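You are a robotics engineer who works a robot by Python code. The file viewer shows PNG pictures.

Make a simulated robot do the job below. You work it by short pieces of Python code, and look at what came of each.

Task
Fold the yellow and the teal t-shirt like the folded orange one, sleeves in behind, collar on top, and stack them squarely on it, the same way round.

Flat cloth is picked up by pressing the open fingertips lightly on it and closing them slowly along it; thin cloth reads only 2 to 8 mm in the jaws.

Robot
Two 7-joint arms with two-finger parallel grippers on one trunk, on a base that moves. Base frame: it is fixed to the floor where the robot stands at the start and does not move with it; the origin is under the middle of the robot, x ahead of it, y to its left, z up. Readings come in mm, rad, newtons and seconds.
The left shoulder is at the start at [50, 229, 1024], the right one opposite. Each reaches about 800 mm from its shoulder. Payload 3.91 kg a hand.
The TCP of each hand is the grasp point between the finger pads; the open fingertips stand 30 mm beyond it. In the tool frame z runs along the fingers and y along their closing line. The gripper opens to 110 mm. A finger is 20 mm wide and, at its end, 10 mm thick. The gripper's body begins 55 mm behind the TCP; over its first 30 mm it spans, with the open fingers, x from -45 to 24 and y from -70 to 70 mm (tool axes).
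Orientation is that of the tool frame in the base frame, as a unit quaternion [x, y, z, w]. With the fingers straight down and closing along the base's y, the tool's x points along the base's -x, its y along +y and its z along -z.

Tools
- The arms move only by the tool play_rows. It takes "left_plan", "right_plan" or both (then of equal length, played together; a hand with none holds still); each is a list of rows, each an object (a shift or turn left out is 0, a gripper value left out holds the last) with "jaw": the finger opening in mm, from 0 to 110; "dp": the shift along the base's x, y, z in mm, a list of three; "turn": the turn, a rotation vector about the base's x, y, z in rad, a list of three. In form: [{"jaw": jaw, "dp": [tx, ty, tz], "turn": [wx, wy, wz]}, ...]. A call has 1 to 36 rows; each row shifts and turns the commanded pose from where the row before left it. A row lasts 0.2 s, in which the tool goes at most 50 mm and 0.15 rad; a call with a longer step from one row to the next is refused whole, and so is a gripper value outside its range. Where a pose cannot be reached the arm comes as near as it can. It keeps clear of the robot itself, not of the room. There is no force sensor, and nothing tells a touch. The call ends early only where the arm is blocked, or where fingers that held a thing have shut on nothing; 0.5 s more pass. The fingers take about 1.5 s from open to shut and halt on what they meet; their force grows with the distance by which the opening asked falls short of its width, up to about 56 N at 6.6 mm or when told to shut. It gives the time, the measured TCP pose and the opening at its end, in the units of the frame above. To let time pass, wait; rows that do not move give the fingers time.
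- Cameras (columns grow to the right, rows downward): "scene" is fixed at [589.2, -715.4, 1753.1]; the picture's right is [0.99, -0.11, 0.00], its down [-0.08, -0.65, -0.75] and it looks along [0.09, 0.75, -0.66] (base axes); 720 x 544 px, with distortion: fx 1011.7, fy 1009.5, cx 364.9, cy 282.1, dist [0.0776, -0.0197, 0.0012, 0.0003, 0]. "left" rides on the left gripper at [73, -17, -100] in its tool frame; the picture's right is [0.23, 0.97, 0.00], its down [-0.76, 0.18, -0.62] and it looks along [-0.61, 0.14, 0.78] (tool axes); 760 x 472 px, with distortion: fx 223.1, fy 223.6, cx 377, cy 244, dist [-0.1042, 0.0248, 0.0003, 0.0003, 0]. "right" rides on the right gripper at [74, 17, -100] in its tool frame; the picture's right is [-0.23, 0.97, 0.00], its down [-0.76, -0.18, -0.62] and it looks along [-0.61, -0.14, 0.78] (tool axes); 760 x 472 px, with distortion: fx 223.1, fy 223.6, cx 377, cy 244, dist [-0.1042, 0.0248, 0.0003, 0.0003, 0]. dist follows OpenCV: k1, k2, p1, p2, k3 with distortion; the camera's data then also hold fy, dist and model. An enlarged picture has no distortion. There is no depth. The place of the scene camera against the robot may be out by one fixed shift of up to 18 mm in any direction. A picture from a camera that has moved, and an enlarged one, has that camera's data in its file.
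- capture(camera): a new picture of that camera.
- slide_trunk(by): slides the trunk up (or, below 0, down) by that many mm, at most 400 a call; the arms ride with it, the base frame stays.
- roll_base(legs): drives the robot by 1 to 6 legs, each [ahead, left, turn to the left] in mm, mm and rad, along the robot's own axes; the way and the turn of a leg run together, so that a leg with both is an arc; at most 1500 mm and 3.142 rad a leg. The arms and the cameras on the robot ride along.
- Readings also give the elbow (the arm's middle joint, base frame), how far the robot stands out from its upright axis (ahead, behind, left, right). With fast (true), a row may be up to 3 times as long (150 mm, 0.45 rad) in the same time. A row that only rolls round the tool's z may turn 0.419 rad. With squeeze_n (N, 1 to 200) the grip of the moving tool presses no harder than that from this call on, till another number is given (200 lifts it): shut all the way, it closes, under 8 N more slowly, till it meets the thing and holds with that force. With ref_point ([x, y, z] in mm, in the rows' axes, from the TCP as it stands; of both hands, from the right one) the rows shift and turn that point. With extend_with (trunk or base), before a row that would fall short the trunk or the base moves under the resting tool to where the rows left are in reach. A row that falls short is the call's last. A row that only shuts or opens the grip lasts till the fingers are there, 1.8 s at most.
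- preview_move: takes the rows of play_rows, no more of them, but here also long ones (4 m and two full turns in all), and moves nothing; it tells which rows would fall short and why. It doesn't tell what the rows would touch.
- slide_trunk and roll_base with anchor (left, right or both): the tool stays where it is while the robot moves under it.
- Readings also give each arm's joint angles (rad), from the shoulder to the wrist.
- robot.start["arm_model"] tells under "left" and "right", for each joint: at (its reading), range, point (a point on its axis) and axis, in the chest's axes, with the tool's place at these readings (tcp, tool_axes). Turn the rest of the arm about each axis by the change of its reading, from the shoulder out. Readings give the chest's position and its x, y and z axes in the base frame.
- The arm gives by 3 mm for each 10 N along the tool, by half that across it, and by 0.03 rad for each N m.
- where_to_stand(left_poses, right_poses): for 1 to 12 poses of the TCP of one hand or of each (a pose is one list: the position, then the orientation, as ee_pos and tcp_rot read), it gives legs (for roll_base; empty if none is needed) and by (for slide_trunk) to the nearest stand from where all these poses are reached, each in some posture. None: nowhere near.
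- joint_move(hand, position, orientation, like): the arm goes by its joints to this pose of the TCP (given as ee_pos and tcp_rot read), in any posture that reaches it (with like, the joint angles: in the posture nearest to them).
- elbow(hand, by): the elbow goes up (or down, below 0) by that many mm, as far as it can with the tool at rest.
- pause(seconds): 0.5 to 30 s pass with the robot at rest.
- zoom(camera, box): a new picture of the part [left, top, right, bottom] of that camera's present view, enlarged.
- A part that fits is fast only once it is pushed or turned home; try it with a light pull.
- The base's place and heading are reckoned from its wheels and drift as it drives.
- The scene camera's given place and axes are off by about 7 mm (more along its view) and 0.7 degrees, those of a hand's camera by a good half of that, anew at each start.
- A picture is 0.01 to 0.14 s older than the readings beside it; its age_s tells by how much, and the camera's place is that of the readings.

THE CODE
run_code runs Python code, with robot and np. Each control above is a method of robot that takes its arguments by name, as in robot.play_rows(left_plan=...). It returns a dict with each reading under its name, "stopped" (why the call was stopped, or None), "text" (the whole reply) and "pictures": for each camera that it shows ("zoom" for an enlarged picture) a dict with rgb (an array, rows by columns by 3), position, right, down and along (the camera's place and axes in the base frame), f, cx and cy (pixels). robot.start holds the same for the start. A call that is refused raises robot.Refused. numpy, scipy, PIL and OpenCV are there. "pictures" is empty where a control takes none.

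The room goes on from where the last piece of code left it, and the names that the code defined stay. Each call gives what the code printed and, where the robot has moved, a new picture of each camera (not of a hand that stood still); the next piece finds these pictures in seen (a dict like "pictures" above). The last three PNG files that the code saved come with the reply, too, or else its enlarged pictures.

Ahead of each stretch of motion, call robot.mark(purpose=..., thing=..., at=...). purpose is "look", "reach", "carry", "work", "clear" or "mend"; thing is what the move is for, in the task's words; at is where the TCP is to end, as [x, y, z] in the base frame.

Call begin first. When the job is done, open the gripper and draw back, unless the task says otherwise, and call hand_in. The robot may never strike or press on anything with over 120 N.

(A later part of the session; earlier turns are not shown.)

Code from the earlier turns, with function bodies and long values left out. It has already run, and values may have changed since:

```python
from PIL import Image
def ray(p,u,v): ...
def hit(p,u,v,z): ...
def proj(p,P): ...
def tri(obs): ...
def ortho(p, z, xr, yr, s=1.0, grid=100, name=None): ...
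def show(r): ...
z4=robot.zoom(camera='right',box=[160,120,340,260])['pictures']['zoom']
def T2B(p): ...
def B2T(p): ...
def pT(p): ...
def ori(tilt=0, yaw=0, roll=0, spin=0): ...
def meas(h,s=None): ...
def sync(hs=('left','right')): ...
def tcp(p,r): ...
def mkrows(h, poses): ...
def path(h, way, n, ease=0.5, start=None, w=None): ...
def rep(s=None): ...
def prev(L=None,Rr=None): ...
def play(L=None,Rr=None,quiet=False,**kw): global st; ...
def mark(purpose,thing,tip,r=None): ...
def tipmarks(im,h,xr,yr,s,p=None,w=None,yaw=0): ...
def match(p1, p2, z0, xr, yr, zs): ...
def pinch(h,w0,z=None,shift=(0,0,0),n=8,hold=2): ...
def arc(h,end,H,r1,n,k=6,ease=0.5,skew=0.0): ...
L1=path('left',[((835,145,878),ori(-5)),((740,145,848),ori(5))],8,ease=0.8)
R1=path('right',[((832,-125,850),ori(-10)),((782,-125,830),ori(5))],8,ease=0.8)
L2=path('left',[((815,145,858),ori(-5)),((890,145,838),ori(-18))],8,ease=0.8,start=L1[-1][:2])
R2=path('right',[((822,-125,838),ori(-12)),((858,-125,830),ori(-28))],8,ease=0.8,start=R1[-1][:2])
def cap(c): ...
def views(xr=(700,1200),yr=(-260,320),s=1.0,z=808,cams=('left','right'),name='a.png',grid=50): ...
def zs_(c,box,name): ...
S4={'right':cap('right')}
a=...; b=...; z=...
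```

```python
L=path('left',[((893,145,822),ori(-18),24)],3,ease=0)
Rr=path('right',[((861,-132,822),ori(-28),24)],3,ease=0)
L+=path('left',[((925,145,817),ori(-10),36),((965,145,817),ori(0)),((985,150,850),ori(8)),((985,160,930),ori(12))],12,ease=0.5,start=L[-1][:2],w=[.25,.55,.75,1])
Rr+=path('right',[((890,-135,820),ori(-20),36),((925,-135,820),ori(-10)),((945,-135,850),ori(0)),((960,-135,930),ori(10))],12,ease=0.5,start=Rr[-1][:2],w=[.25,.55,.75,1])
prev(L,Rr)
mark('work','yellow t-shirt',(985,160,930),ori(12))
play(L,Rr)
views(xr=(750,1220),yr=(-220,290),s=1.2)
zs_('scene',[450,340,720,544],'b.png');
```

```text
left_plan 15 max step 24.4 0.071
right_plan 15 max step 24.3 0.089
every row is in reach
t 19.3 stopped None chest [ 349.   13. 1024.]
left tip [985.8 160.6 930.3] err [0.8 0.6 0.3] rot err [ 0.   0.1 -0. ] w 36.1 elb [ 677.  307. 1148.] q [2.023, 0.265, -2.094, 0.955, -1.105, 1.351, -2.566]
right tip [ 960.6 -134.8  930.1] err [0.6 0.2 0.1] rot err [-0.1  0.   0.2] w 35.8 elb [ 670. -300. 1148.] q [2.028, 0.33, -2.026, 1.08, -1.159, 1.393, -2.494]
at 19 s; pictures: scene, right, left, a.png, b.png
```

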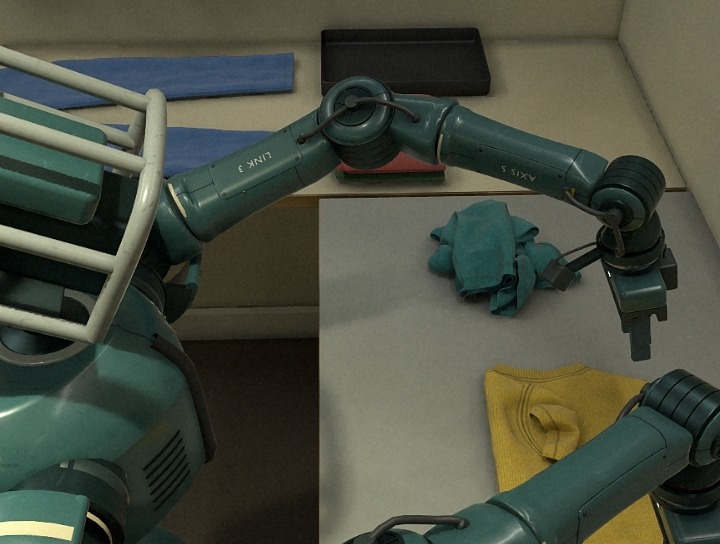

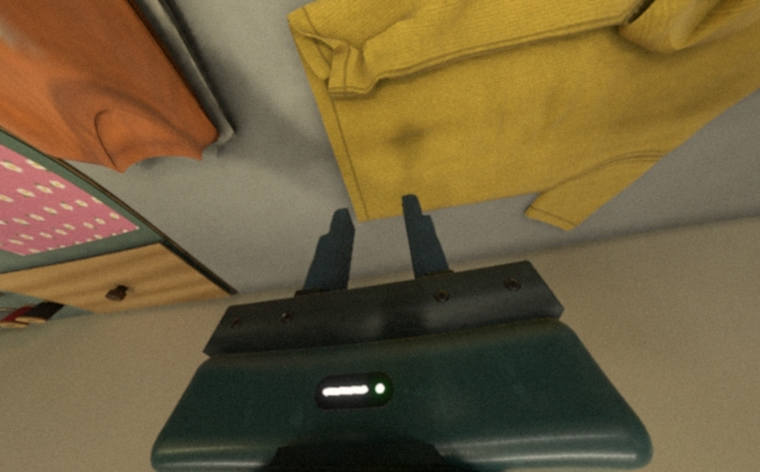

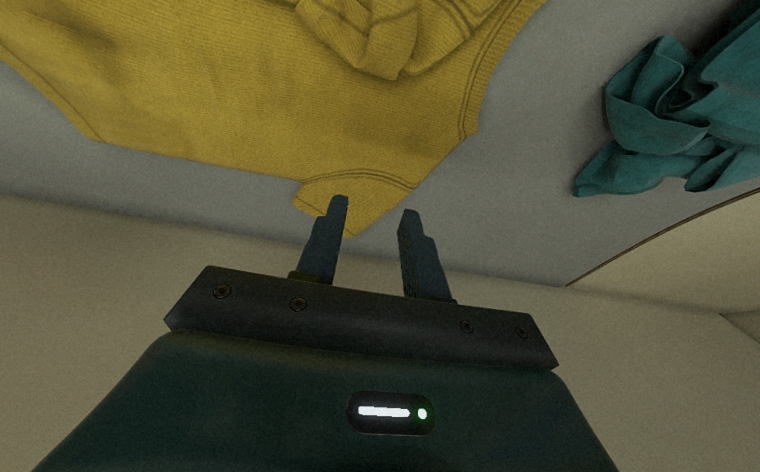

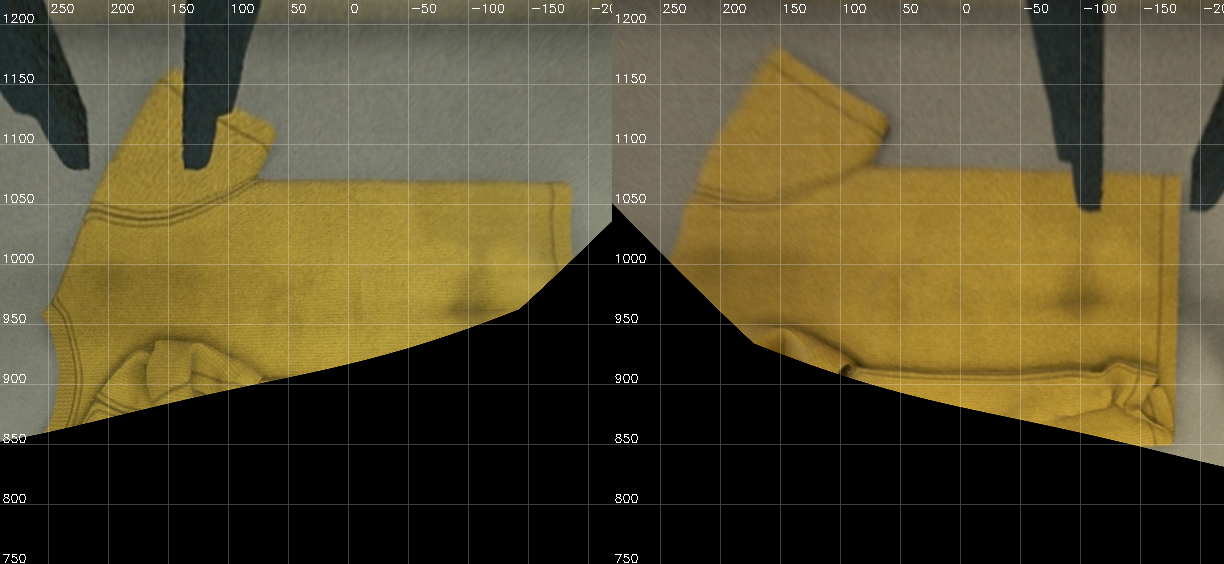

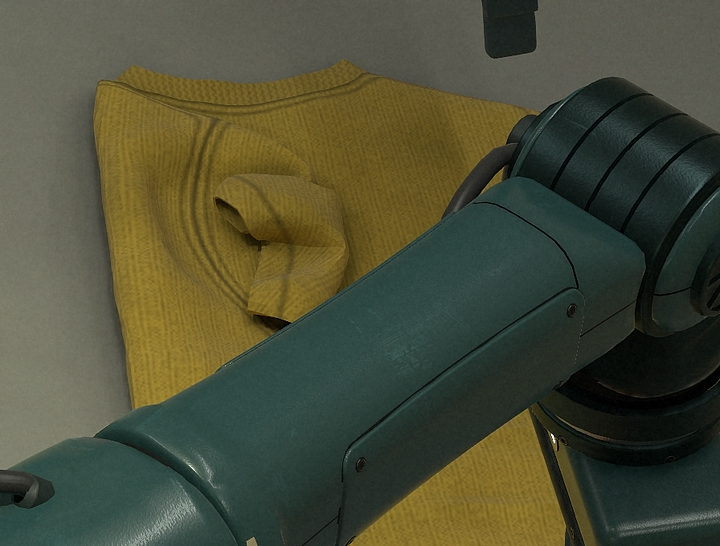

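```python
mark('reach','yellow t-shirt',(985,160,930),ori(12))
st=robot.roll_base(legs=[[108,0,0]],anchor='both');rep();print(st['robot x, y, heading'])
sync()
L=path('left',[((880,150,880),ori(20),44)],5,ease=1)
Rr=path('right',[((900,-150,900),ori(0,-45),44)],5,ease=0)
prev(L,None)
mark('mend','yellow t-shirt',(880,150,880),ori(20))
play(L,None)
S5={c:cap(c) for c in('left','scene')}
zA=zs_('left',[270,110,490,260],'b.png')
zB=zs_('scene',[480,370,620,490],'c.png')
views(xr=(780,1020),yr=(20,290),s=2,z=815,cams=('left','scene'))
```

```text
t 21.9 stopped None chest [ 453.   13. 1025.]
left tip [982.  159.9 930. ] err [-3.  -0.1  0. ] rot err [ 0.   0.1 -0. ] w 36.1 elb [ 732.  376. 1189.] q [2.234, 0.503, -2.135, 1.588, -1.162, 1.257, -2.234]
right tip [ 956.6 -135.4  929.3] err [-3.4 -0.4 -0.7] rot err [-0.2 -0.1  0.1] w 35.8 elb [ 726. -364. 1183.] q [2.222, 0.55, -2.075, 1.667, -1.183, 1.312, -2.182]
[454.6, -23.5, -0.079]
left_plan 5 max step 36.5 0.043
every row is in reach
t 23.4 stopped None chest [ 453.   13. 1025.]
left tip [879.7 149.6 879.8] err [-0.3 -0.4 -0.2] rot err [-0.1 -0.1  0. ] w 44.1 elb [ 702.  412. 1193.] q [2.32, 0.635, -2.18, 2.171, -1.496, 1.096, -1.717]
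right tip [ 956.4 -135.5  929.2] err [-0.2 -0.1 -0.1] rot err [0. 0. 0.] w 35.8 elb [ 726. -364. 1183.] q [2.22, 0.55, -2.075, 1.667, -1.183, 1.312, -2.182]
at 23 s; pictures: scene, right, left, b.png, c.png, a.png
```

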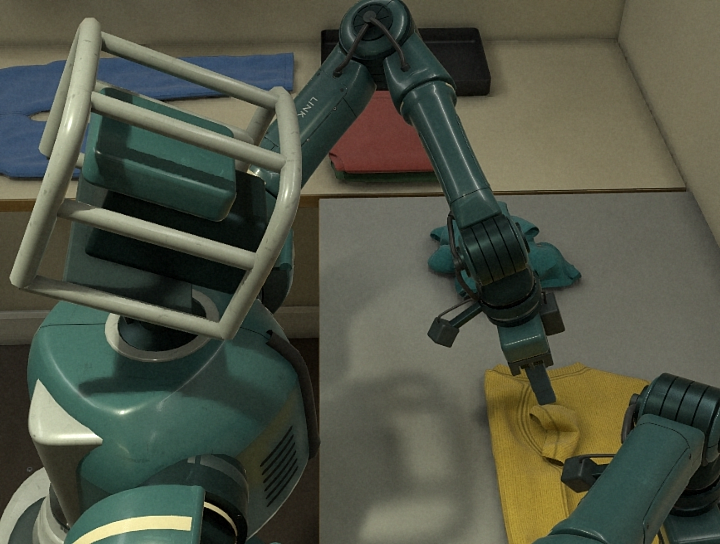

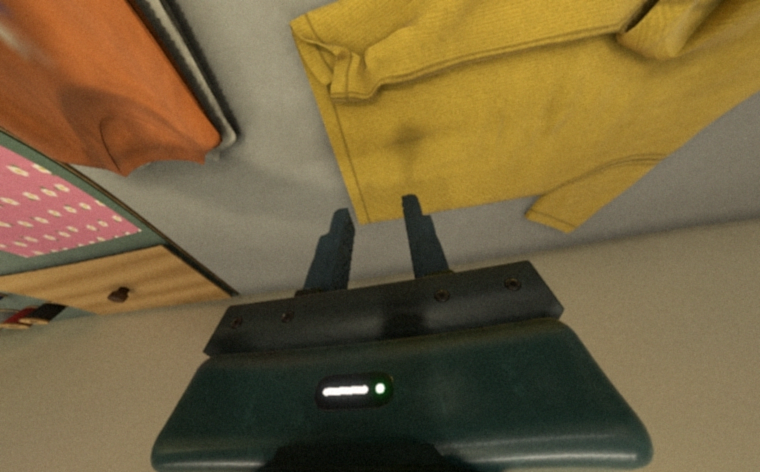

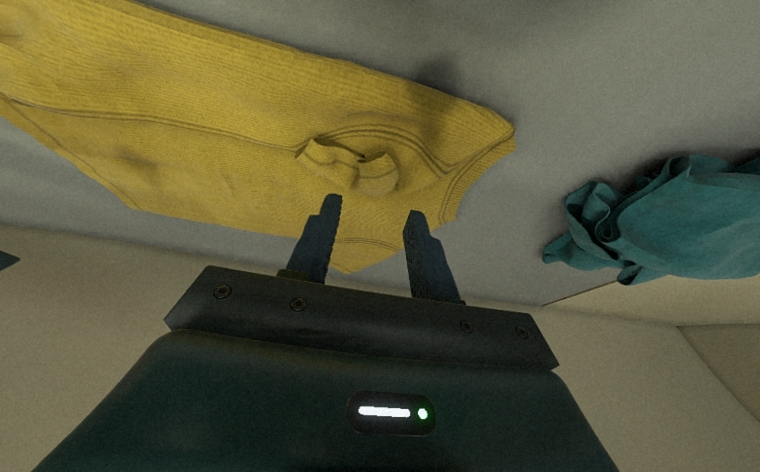

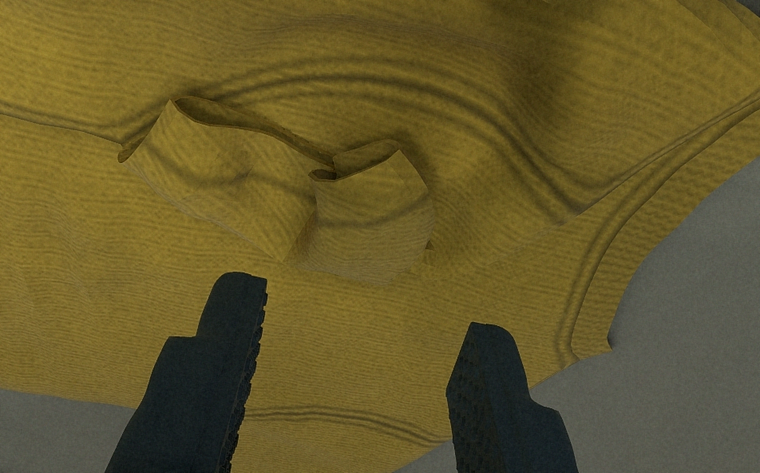

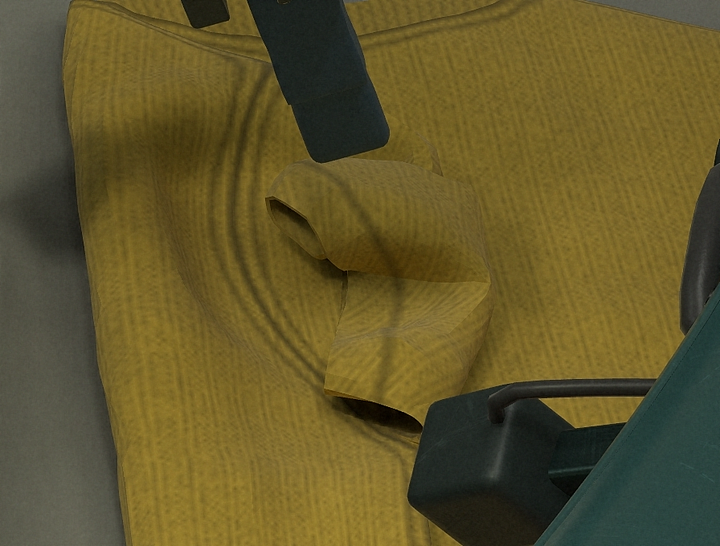

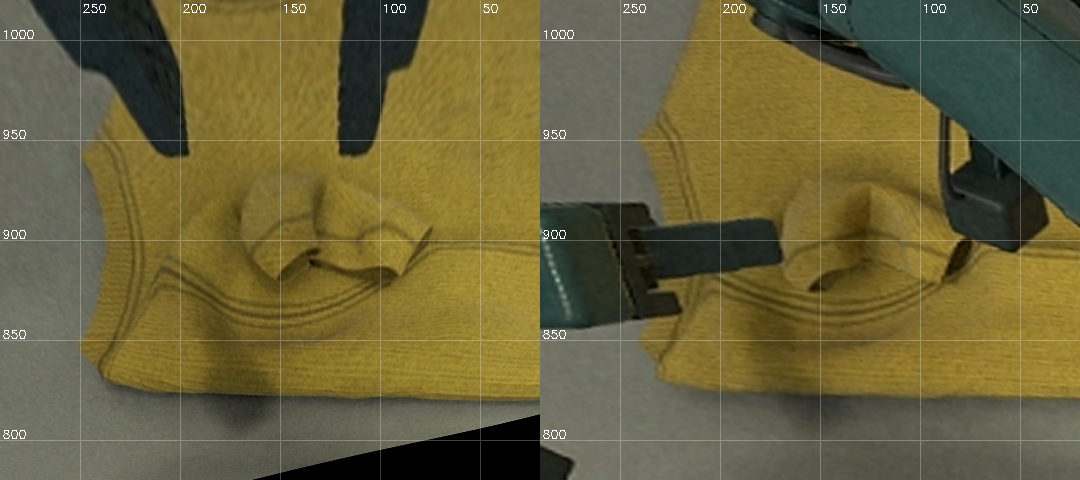

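```python
for n,a,b in [('top corner',(399,149),(267,199)),('low corner',(171,101),(325,393)),('armpit',(121,160),(424,431)),('valley',(333,178),(343,272))]:
    print(n,tri([(pT(zA),*a),(pT(zB),*b)]))
print('neck',tri([(pT(S5['left']),514,144),(pT(S5['scene']),496,363)]),tri([(pT(S5['left']),456,222),(pT(S5['scene']),583,363)]))
```

```text
top corner (array([874.5492126 , 151.43006096, 820.78593944]), [1.7996372830414196, 1.7996372830416747])
low corner (array([880.86559007,  90.04937127, 814.6437977 ]), [2.0253812306692334, 2.025381230669445])
armpit (array([903.28970573,  75.36545365, 816.13615452]), [1.5611732530977105, 1.5611732530976428])
valley (array([894.52586076, 135.34360024, 810.83397233]), [3.447479130106702, 3.4474791301067134])
neck (array([849.4294205 , 257.9861001 , 799.10185903]), [0.5420065740264843, 0.5420065740263095]) (array([965.7567344 , 263.53986711, 794.33801161]), [3.919623804691373, 3.9196238046915926])
at 23 s; pictures: none, as the robot has not moved
```

```python
L=path('left',[((872,153,840),ori(36)),((881,153,817),ori(40))],5,ease=1)
L+=[(L[-1][0],L[-1][1],j) for j in (32,20,8,0,None)]
prev(L,None)
mark('mend','yellow t-shirt',(881,153,817),ori(40))
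play(L,None)
zA=zs_('left',[290,130,470,260],'b.png')
zB=zs_('scene',[480,370,620,490],'c.png')
```

```text
left_plan 10 max step 21.7 0.126
every row is in reach
t 26.9 stopped None chest [ 453.   13. 1025.]
left tip [880.5 152.8 817.1] err [-0.5 -0.2  0.1] rot err [-0.3 -0.1 -0.1] w 2.9 elb [ 737.  414. 1136.] q [2.063, 0.642, -2.244, 2.416, -2.321, 1.215, -1.164]
right tip [ 956.4 -135.4  929.3] err [-0.2 -0.   0. ] rot err [0. 0. 0.] w 35.8 elb [ 726. -364. 1183.] q [2.222, 0.55, -2.075, 1.667, -1.183, 1.312, -2.182]
at 27 s; pictures: scene, left, b.png, c.png
```

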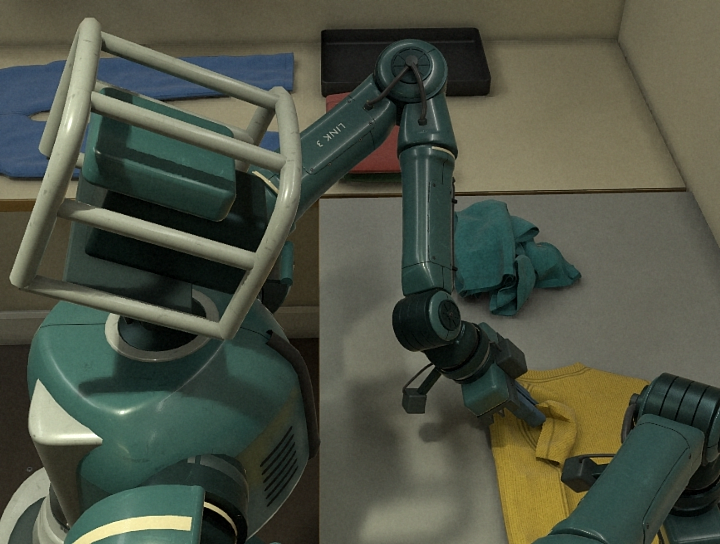

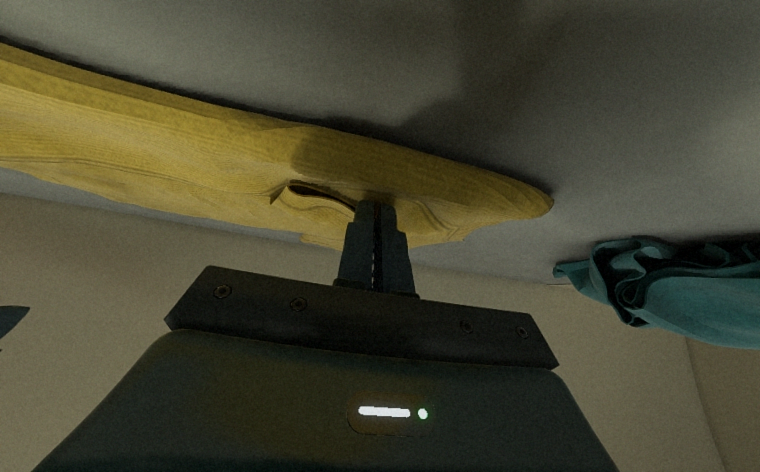

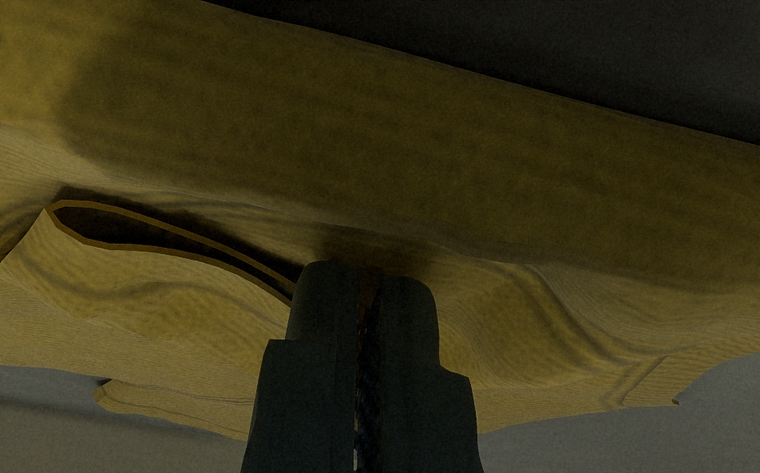

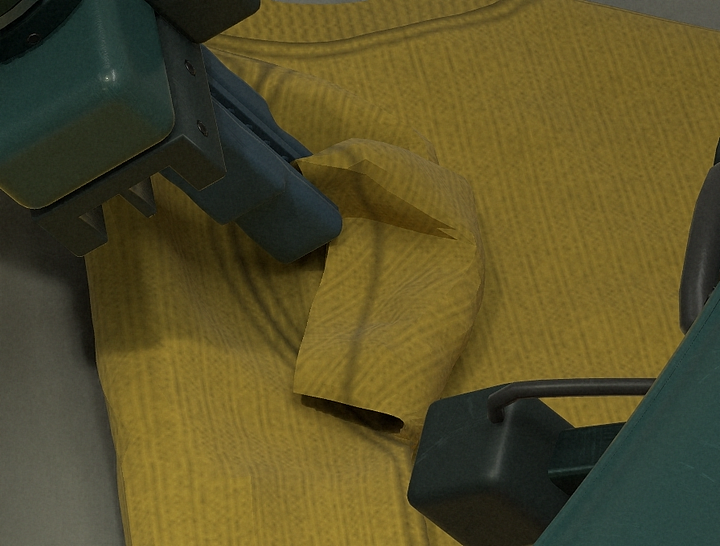

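```python
L=arc('left',(962,152,822),32,ori(-33),11,k=8,ease=0.3)
prev(L,None)
mark('mend','yellow t-shirt',(962,152,822),ori(-33))
play(L,None)
zB=zs_('scene',[470,350,680,510],'c.png')
views(xr=(780,1060),yr=(20,290),s=2,z=812,cams=('left','scene'))
```

```text
left_plan 11 max step 15.6 0.135
every row is in reach
t 29.6 stopped None chest [ 453.   13. 1025.]
left tip [961.3 151.5 822.3] err [-0.7 -0.5  0.3] rot err [ 0.  -0.2  0.2] w 2.9 elb [ 811.  276. 1056.] q [1.7, 0.171, -2.033, 0.735, -0.878, 1.885, -2.627]
right tip [ 956.3 -135.3  929.5] err [-0.3  0.1  0.2] rot err [0. 0. 0.] w 35.8 elb [ 726. -364. 1183.] q [2.222, 0.55, -2.075, 1.667, -1.183, 1.312, -2.182]
at 30 s; pictures: scene, left, c.png, a.png
```

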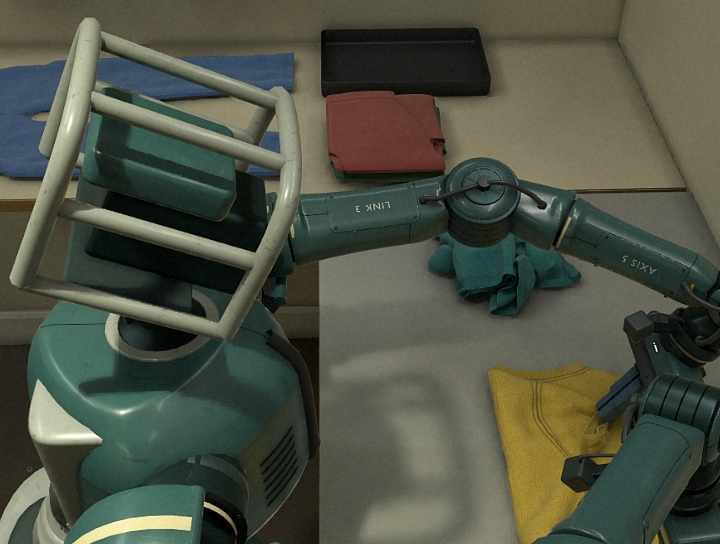

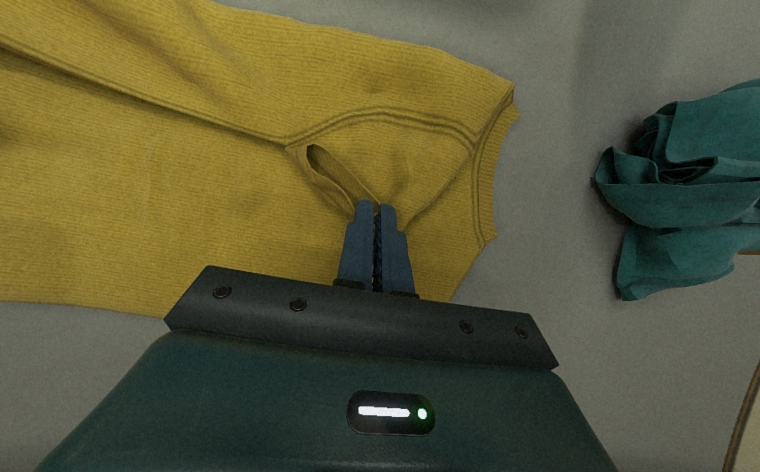

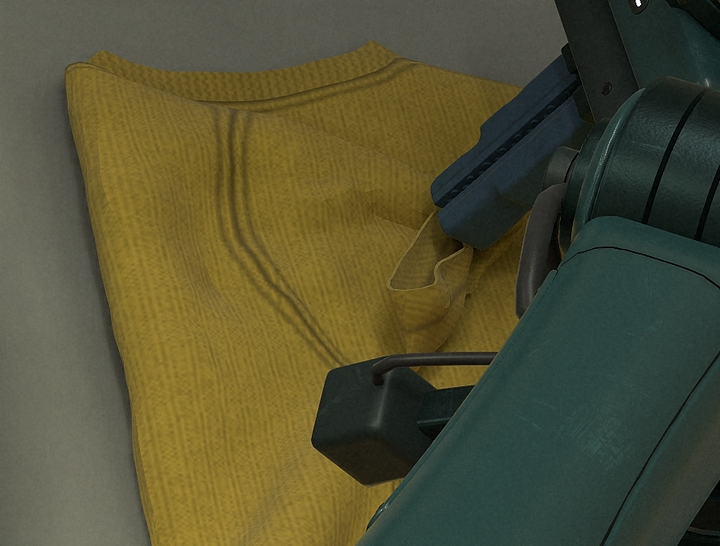

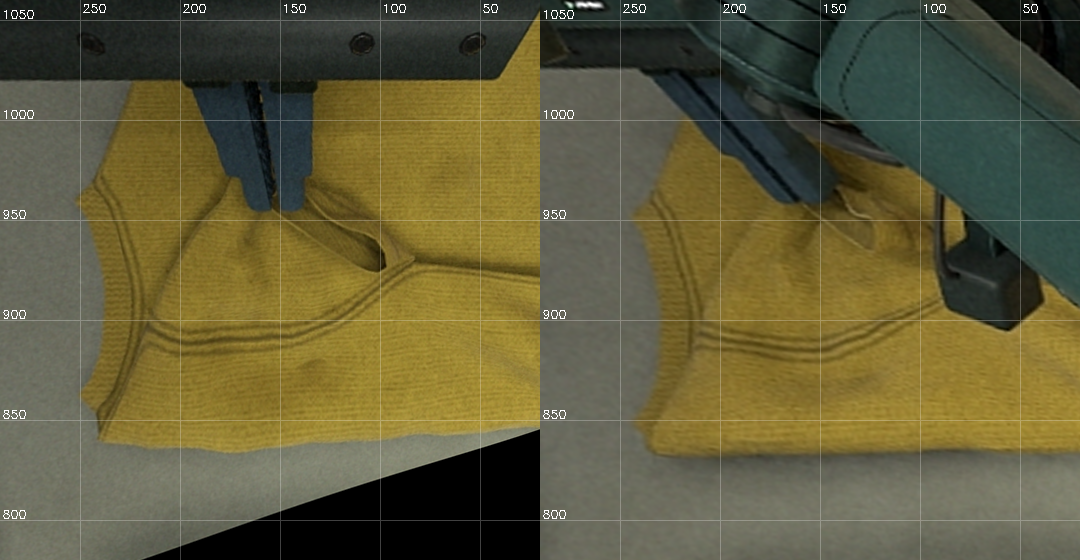

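```python
L=path('left',[((966,148,820),ori(-30),30)],2,ease=0)
L+=path('left',[((995,138,822),ori(-18)),((1050,128,868),ori(0,-15)),((1125,116,850),ori(16,-32.5),36)],12,ease=0.5,start=L[-1][:2])
Rr=path('right',[((1060,-168,850),ori(0,-90),36)],14,ease=0.2)
prev(L,Rr)
mark('reach','yellow t-shirt',(1125,116,850),ori(16,-32.5))
play(L,Rr)
def marks(h,p,yaw,w,z=806,half=110,s=2.2,c=None):
    xr=(p[0]-half,p[0]+half);yr=(p[1]-half,p[1]+half)
    return tipmarks(ortho(pT(cap(c or h)),z,xr,yr,s,grid=50),h,xr,yr,s,p=p,w=w,yaw=yaw)
Image.fromarray(np.hstack([marks('left',(1133,112,0),-32.5,36,803),marks('right',(1062,-168,0),-90,36,807)])).save('a.png')
```

```text
left_plan 14 max step 20.3 0.109
right_plan 14 max step 11.0 0.125
left hand would fall short: row 13, 14 (row 13: joint 7 at its end (1 is at the shoulder); short by 12.0 mm and 0.052 rad; another posture of the arm reaches the last pose; with extend_with the robot looks for a place from which the rows are in reach)
t 32.8 stopped None chest [ 453.   13. 1026.]
left tip [1103.2  119.7  860.1] err [-21.8   3.7  10.1] rot err [1.9 3.8 4.5] w 35.8 elb [ 809.  298. 1046.] q [1.632, 0.248, -1.506, 0.859, -1.597, 1.466, -3.014]
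right tip [1053.6 -166.2  854.3] err [-6.4  1.8  4.3] rot err [-0.6 -0.4  5.4] w 35.8 elb [ 786. -297. 1122.] q [1.936, 0.316, -2.182, 1.005, -1.018, 1.374, -1.14]
at 33 s; pictures: scene, right, left, a.png
```

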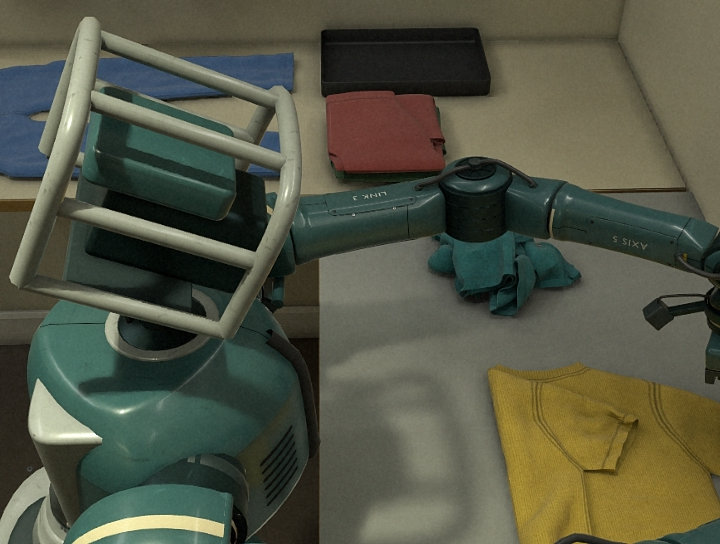

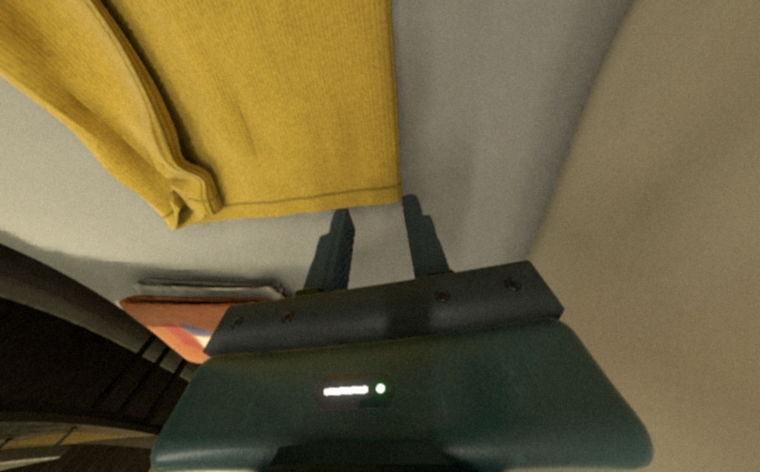

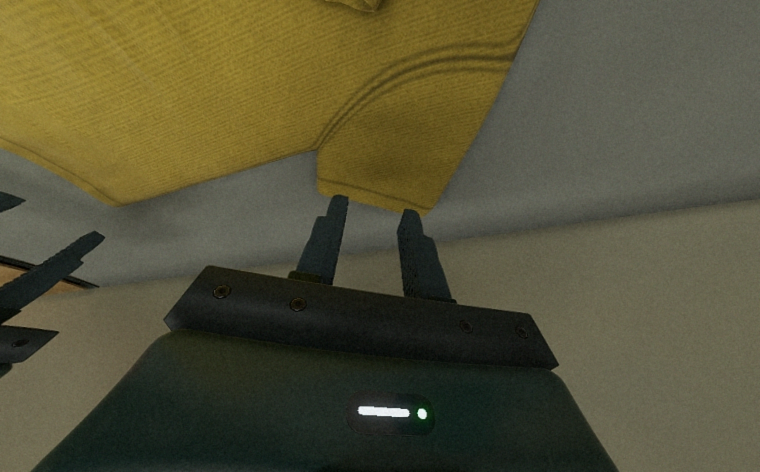

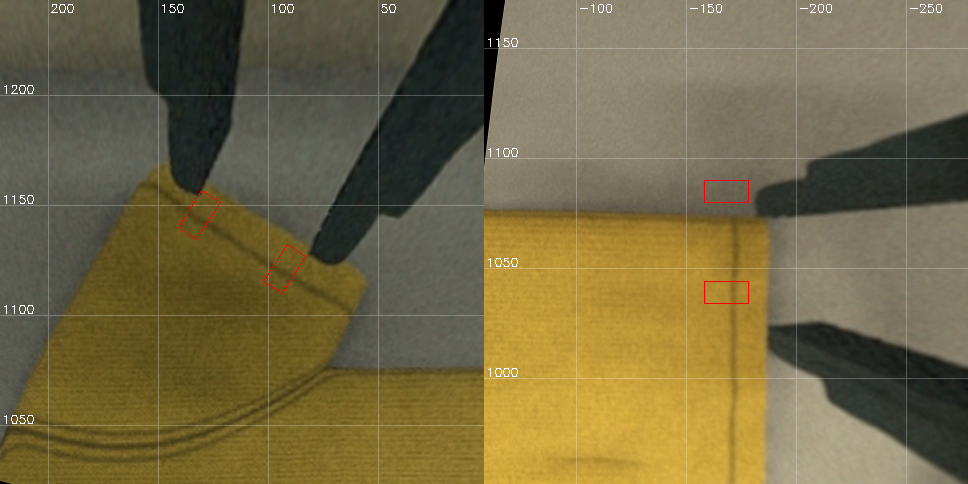

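```python
def go(L=None,Rr=None,**kw):
    k={}
    if L: k['left_plan']=mkrows('left',L)
    if Rr: k['right_plan']=mkrows('right',Rr)
    t=robot.preview_move(**k)['text']
    if 'every row is in reach' not in t:
        print('NOT PLAYED:',t);return False
    play(L,Rr,**kw);return True
sync()
L=path('left',[((1132,113,822),ori(20,-18)),((1137,112,802),ori(20,-18))],6,ease=1)
Rr=path('right',[((1060,-171,825),ori(-3,0,0,-90)),((1060,-172,804.5),ori(-3,0,0,-90))],6,ease=1)
mark('reach','yellow t-shirt',(1137,112,802),ori(20,-18))
if go(L,Rr):
    zs_('left',[290,140,470,260],'b.png');zs_('right',[290,140,470,260],'c.png')
```

```text
t 34.4 stopped None chest [ 453.   13. 1026.]
left tip [1137.   111.7  804.2] err [ 0.  -0.3  2.2] rot err [-0.3 -0.4  0.3] w 35.8 elb [ 809.  296. 1015.] q [1.534, 0.241, -1.552, 0.867, -1.719, 1.216, -2.8]
right tip [1059.7 -172.4  806.6] err [-0.3 -0.4  2.1] rot err [-0.3 -0.1  0.2] w 35.8 elb [ 800. -285. 1087.] q [1.812, 0.272, -2.185, 0.867, -1.005, 1.379, -1.126]
at 34 s; pictures: scene, right, left, b.png, c.png
```

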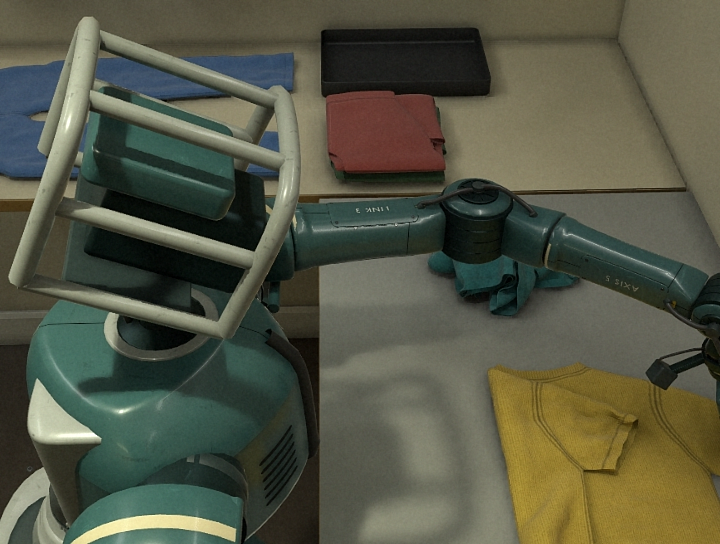

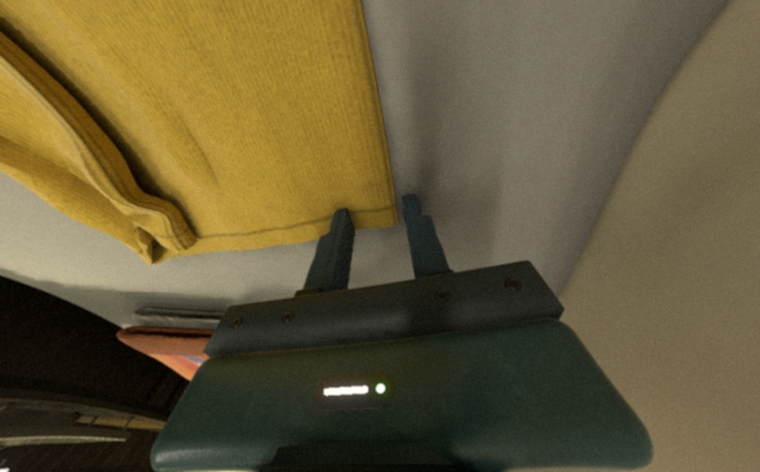

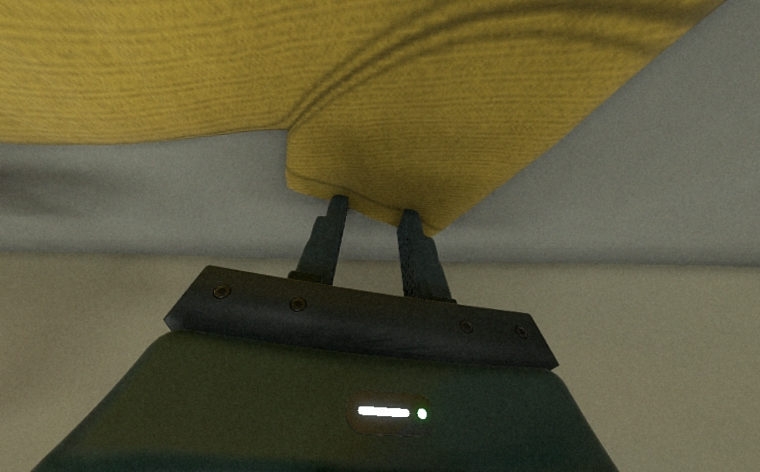

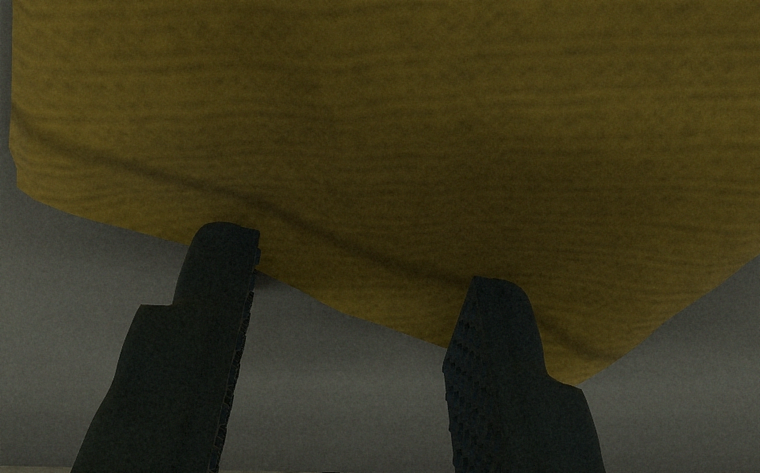

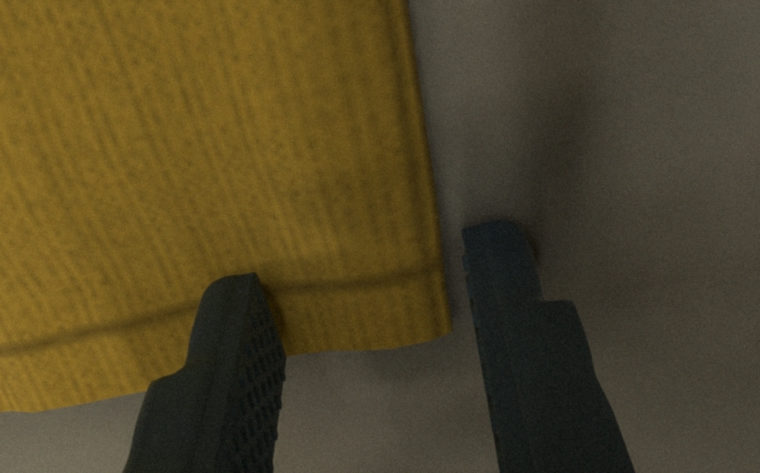

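```python
mark('work','yellow t-shirt',(1137,112,802),ori(20,-18))
if go(pinch('left',36,None,n=6),pinch('right',36,None,(-16,0,0),n=6)):
    zs_('left',[290,140,470,260],'b.png');zs_('right',[290,140,470,260],'c.png')
    views(xr=(800,1200),yr=(-200,290),s=1.2,z=806,cams=('scene','right'))
```

```text
t 36.3 stopped None chest [ 453.   13. 1026.]
left tip [1137.   111.3  804.3] err [ 0.  -0.7  2.3] rot err [-0.4 -0.5  0.3] w 2.9 elb [ 809.  296. 1015.] q [1.534, 0.241, -1.552, 0.867, -1.721, 1.215, -2.798]
right tip [1043.9 -171.5  807.1] err [-0.1  0.5  2.6] rot err [ 0.1 -0.1  0.1] w 2.7 elb [ 793. -300. 1097.] q [1.85, 0.325, -2.19, 0.998, -1.018, 1.344, -1.065]
at 36 s; pictures: scene, right, left, b.png, c.png, a.png
```

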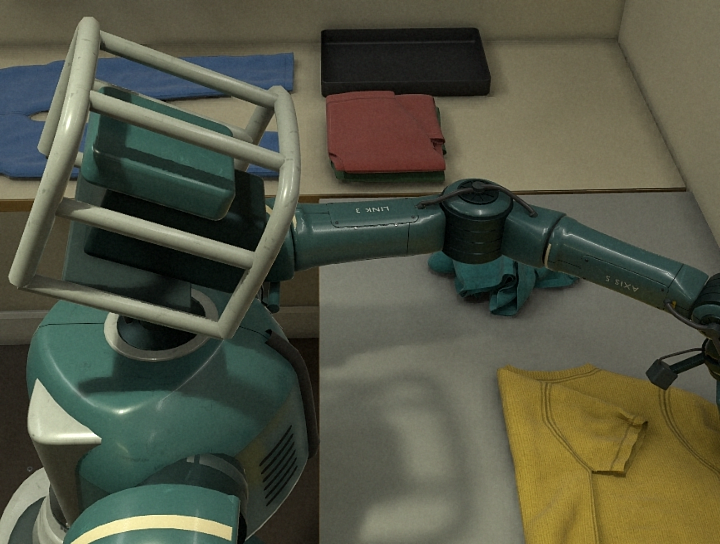

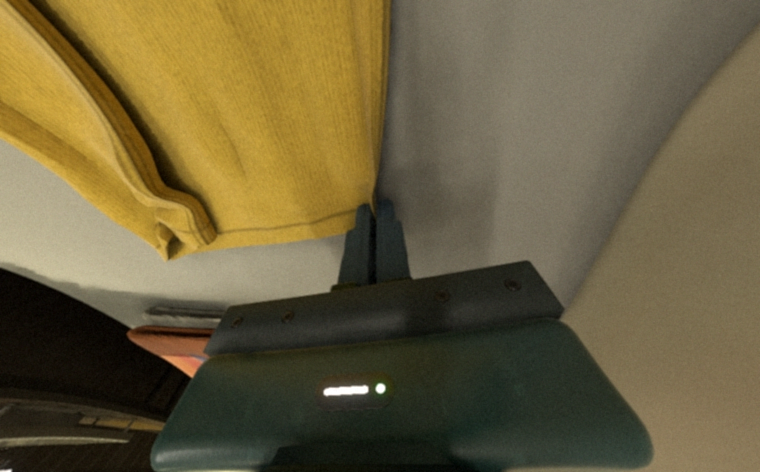

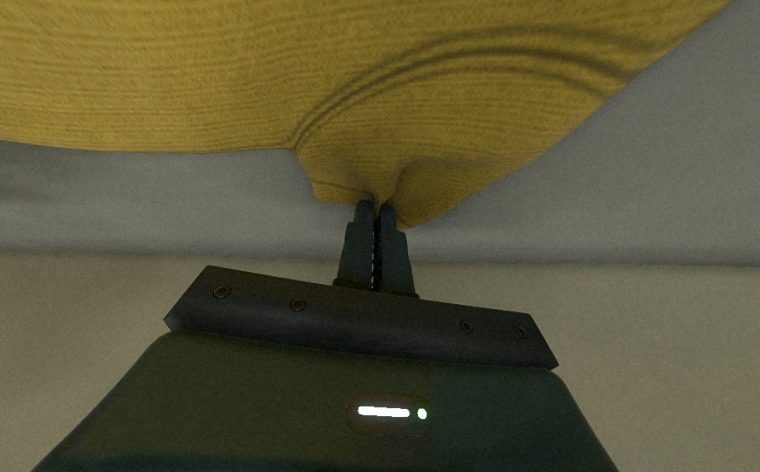

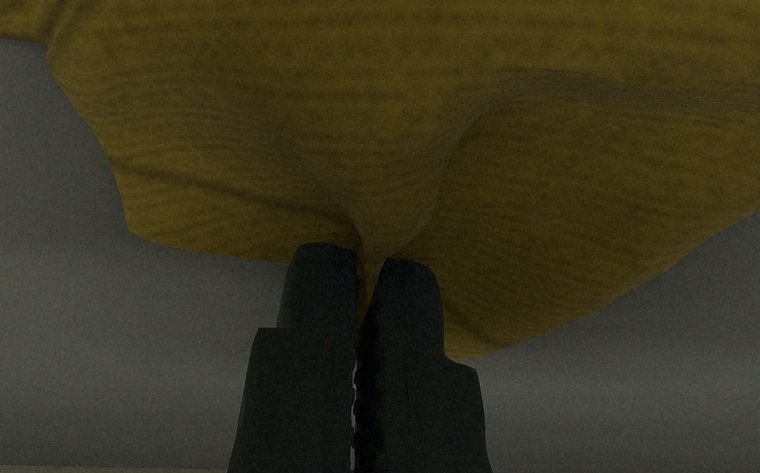

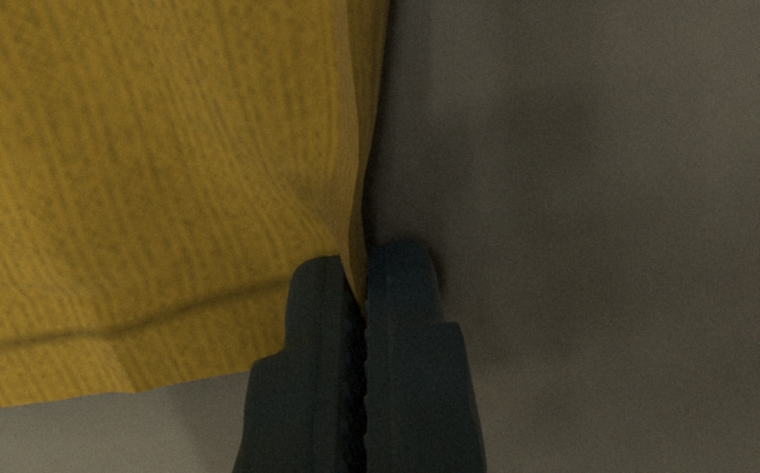

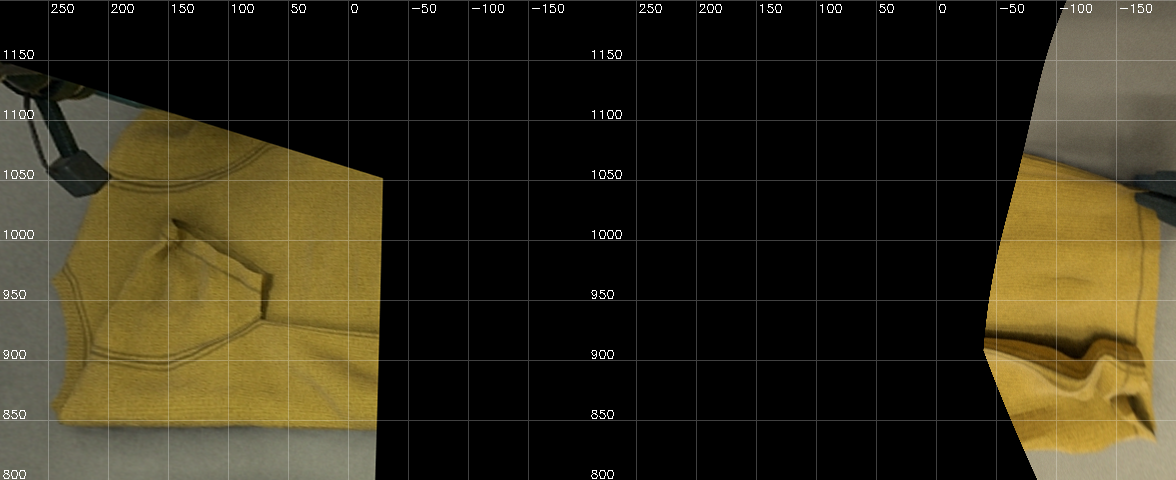

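```python
L=arc('left',(955,114,828),34,ori(44,-12),14,k=10)
Rr=arc('right',(992,-172,820),14,ori(33,0,0,-90),14,k=10)
mark('work','yellow t-shirt',(955,114,828),ori(44,-12))
if go(L,Rr):
    zs_('scene',[470,340,720,544],'b.png');zs_('right',[200,60,520,280],'c.png')
    views(xr=(800,1120),yr=(-210,290),s=1.2,z=810,cams=('scene','right'))
```

```text
t 39.6 stopped None chest [ 453.   13. 1024.]
left tip [954.6 114.  828. ] err [-0.4  0.  -0. ] rot err [-0.5 -0.  -0. ] w 2.9 elb [ 743.  440. 1010.] q [1.52, 0.759, -1.653, 2.178, -2.419, 1.267, -1.772]
right tip [ 991.9 -171.7  821.1] err [-0.1  0.3  1.1] rot err [-0.1  0.2 -0.1] w 2.5 elb [ 727. -409. 1120.] q [2.023, 0.717, -2.194, 1.96, -1.979, 0.974, -0.171]
at 40 s; pictures: scene, right, left, b.png, c.png, a.png
```

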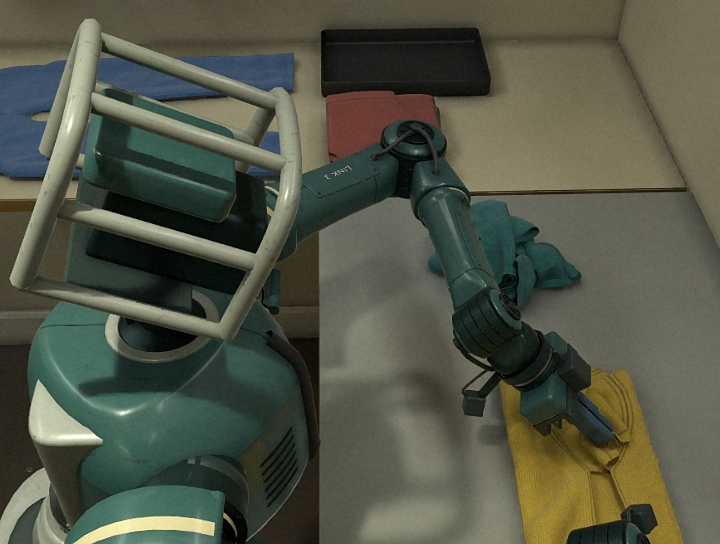

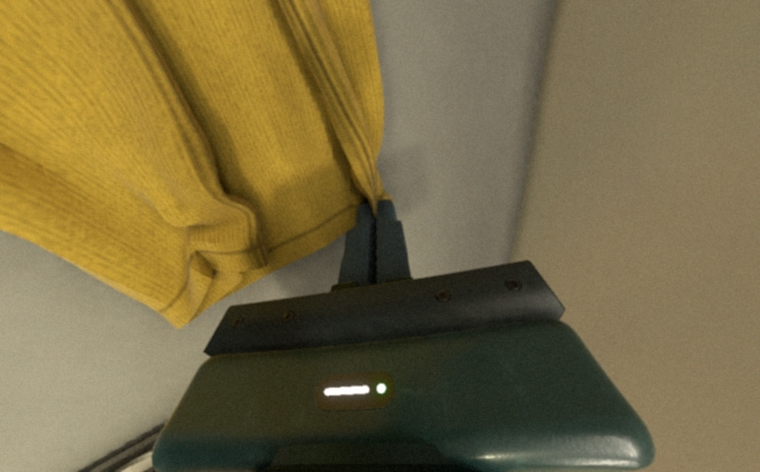

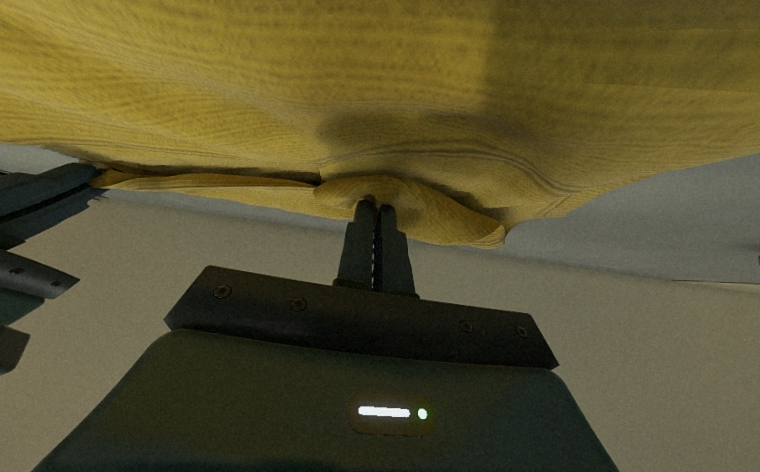

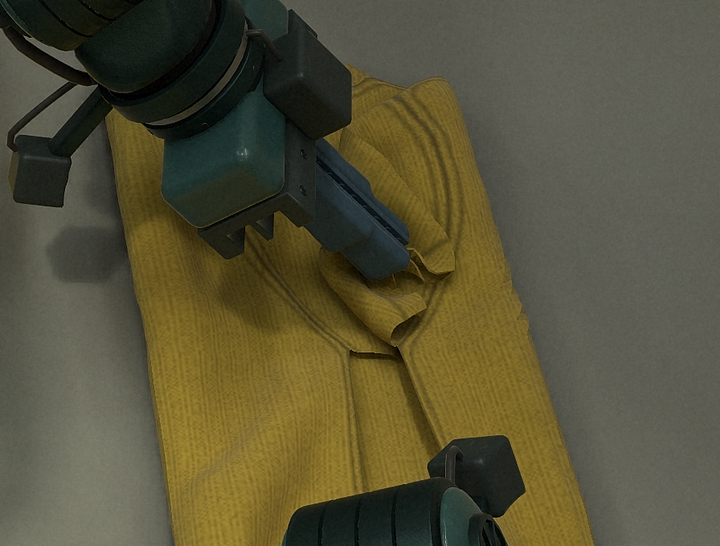

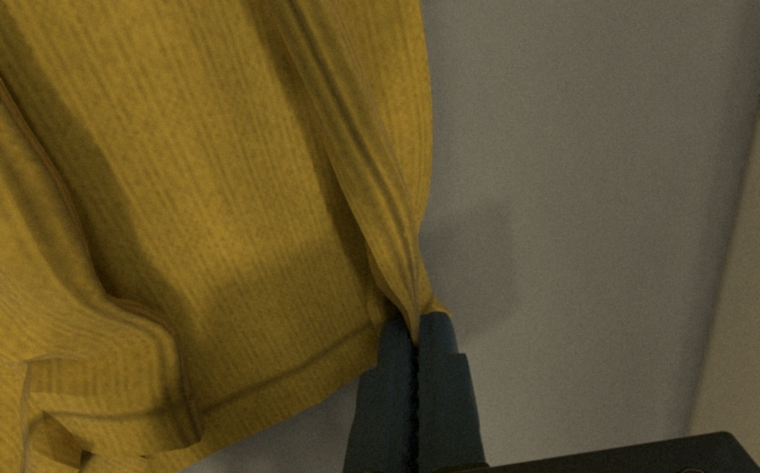

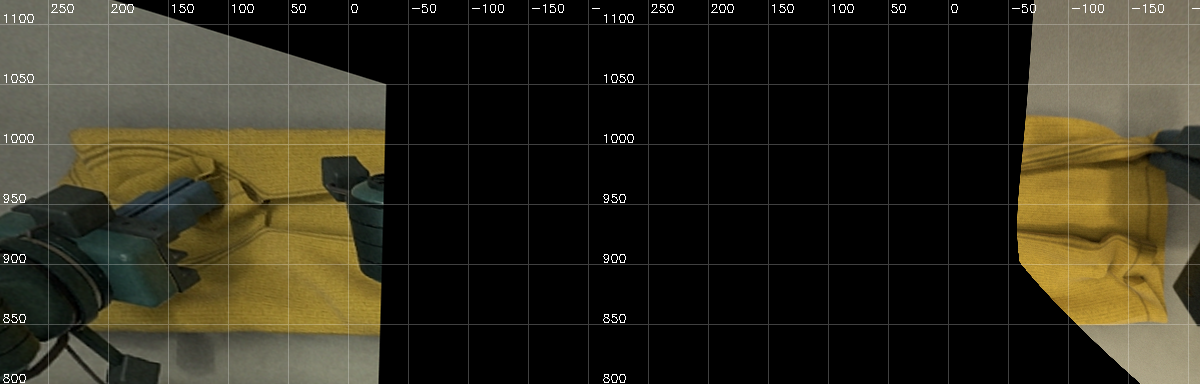

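```python
L=path('left',[((926,116,824),ori(46,-10))],4,ease=0.3)
Rr=path('right',[((984,-172,821),ori(36,0,0,-90))],4,ease=0.3)
L+=[(L[-1][0],L[-1][1],9),(L[-1][0],L[-1][1],None)]
Rr+=[(Rr[-1][0],Rr[-1][1],9),(Rr[-1][0],Rr[-1][1],None)]
L+=path('left',[((890,116,820),ori(40,-8)),((860,116,820),ori(30,-5)),((840,120,850),ori(18),30),((850,130,905),ori(5))],13,ease=0.3,start=L[-1][:2],w=[.28,.52,.76,1])
Rr+=path('right',[((958,-172,820),ori(32,0,0,-90)),((935,-172,824),ori(24,0,0,-90)),((925,-175,850),ori(12,0,0,-90),30),((915,-190,905),ori(0,0,0,-70))],13,ease=0.3,start=Rr[-1][:2],w=[.28,.52,.76,1])
mark('work','yellow t-shirt',(850,130,905),ori(5))
if go(L,Rr):
    zs_('scene',[470,340,720,544],'b.png')
    views(xr=(780,1080),yr=(-220,290),s=1.2,z=810,cams=('left','right'))
```

```text
t 44.4 stopped None chest [ 454.   13. 1025.]
left tip [849.6 130.5 905.5] err [-0.4  0.5  0.5] rot err [-0.2  0.1 -0. ] w 30.2 elb [ 760.  414. 1056.] q [1.676, 0.656, -1.349, 2.018, -1.456, 1.772, -1.766]
right tip [ 914.4 -189.7  905.5] err [-0.6  0.3  0.5] rot err [ 0.   0.3 -0. ] w 30.1 elb [ 713. -413. 1141.] q [2.103, 0.742, -1.965, 1.733, -1.19, 1.499, -1.023]
at 44 s; pictures: scene, right, left, b.png, a.png
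```

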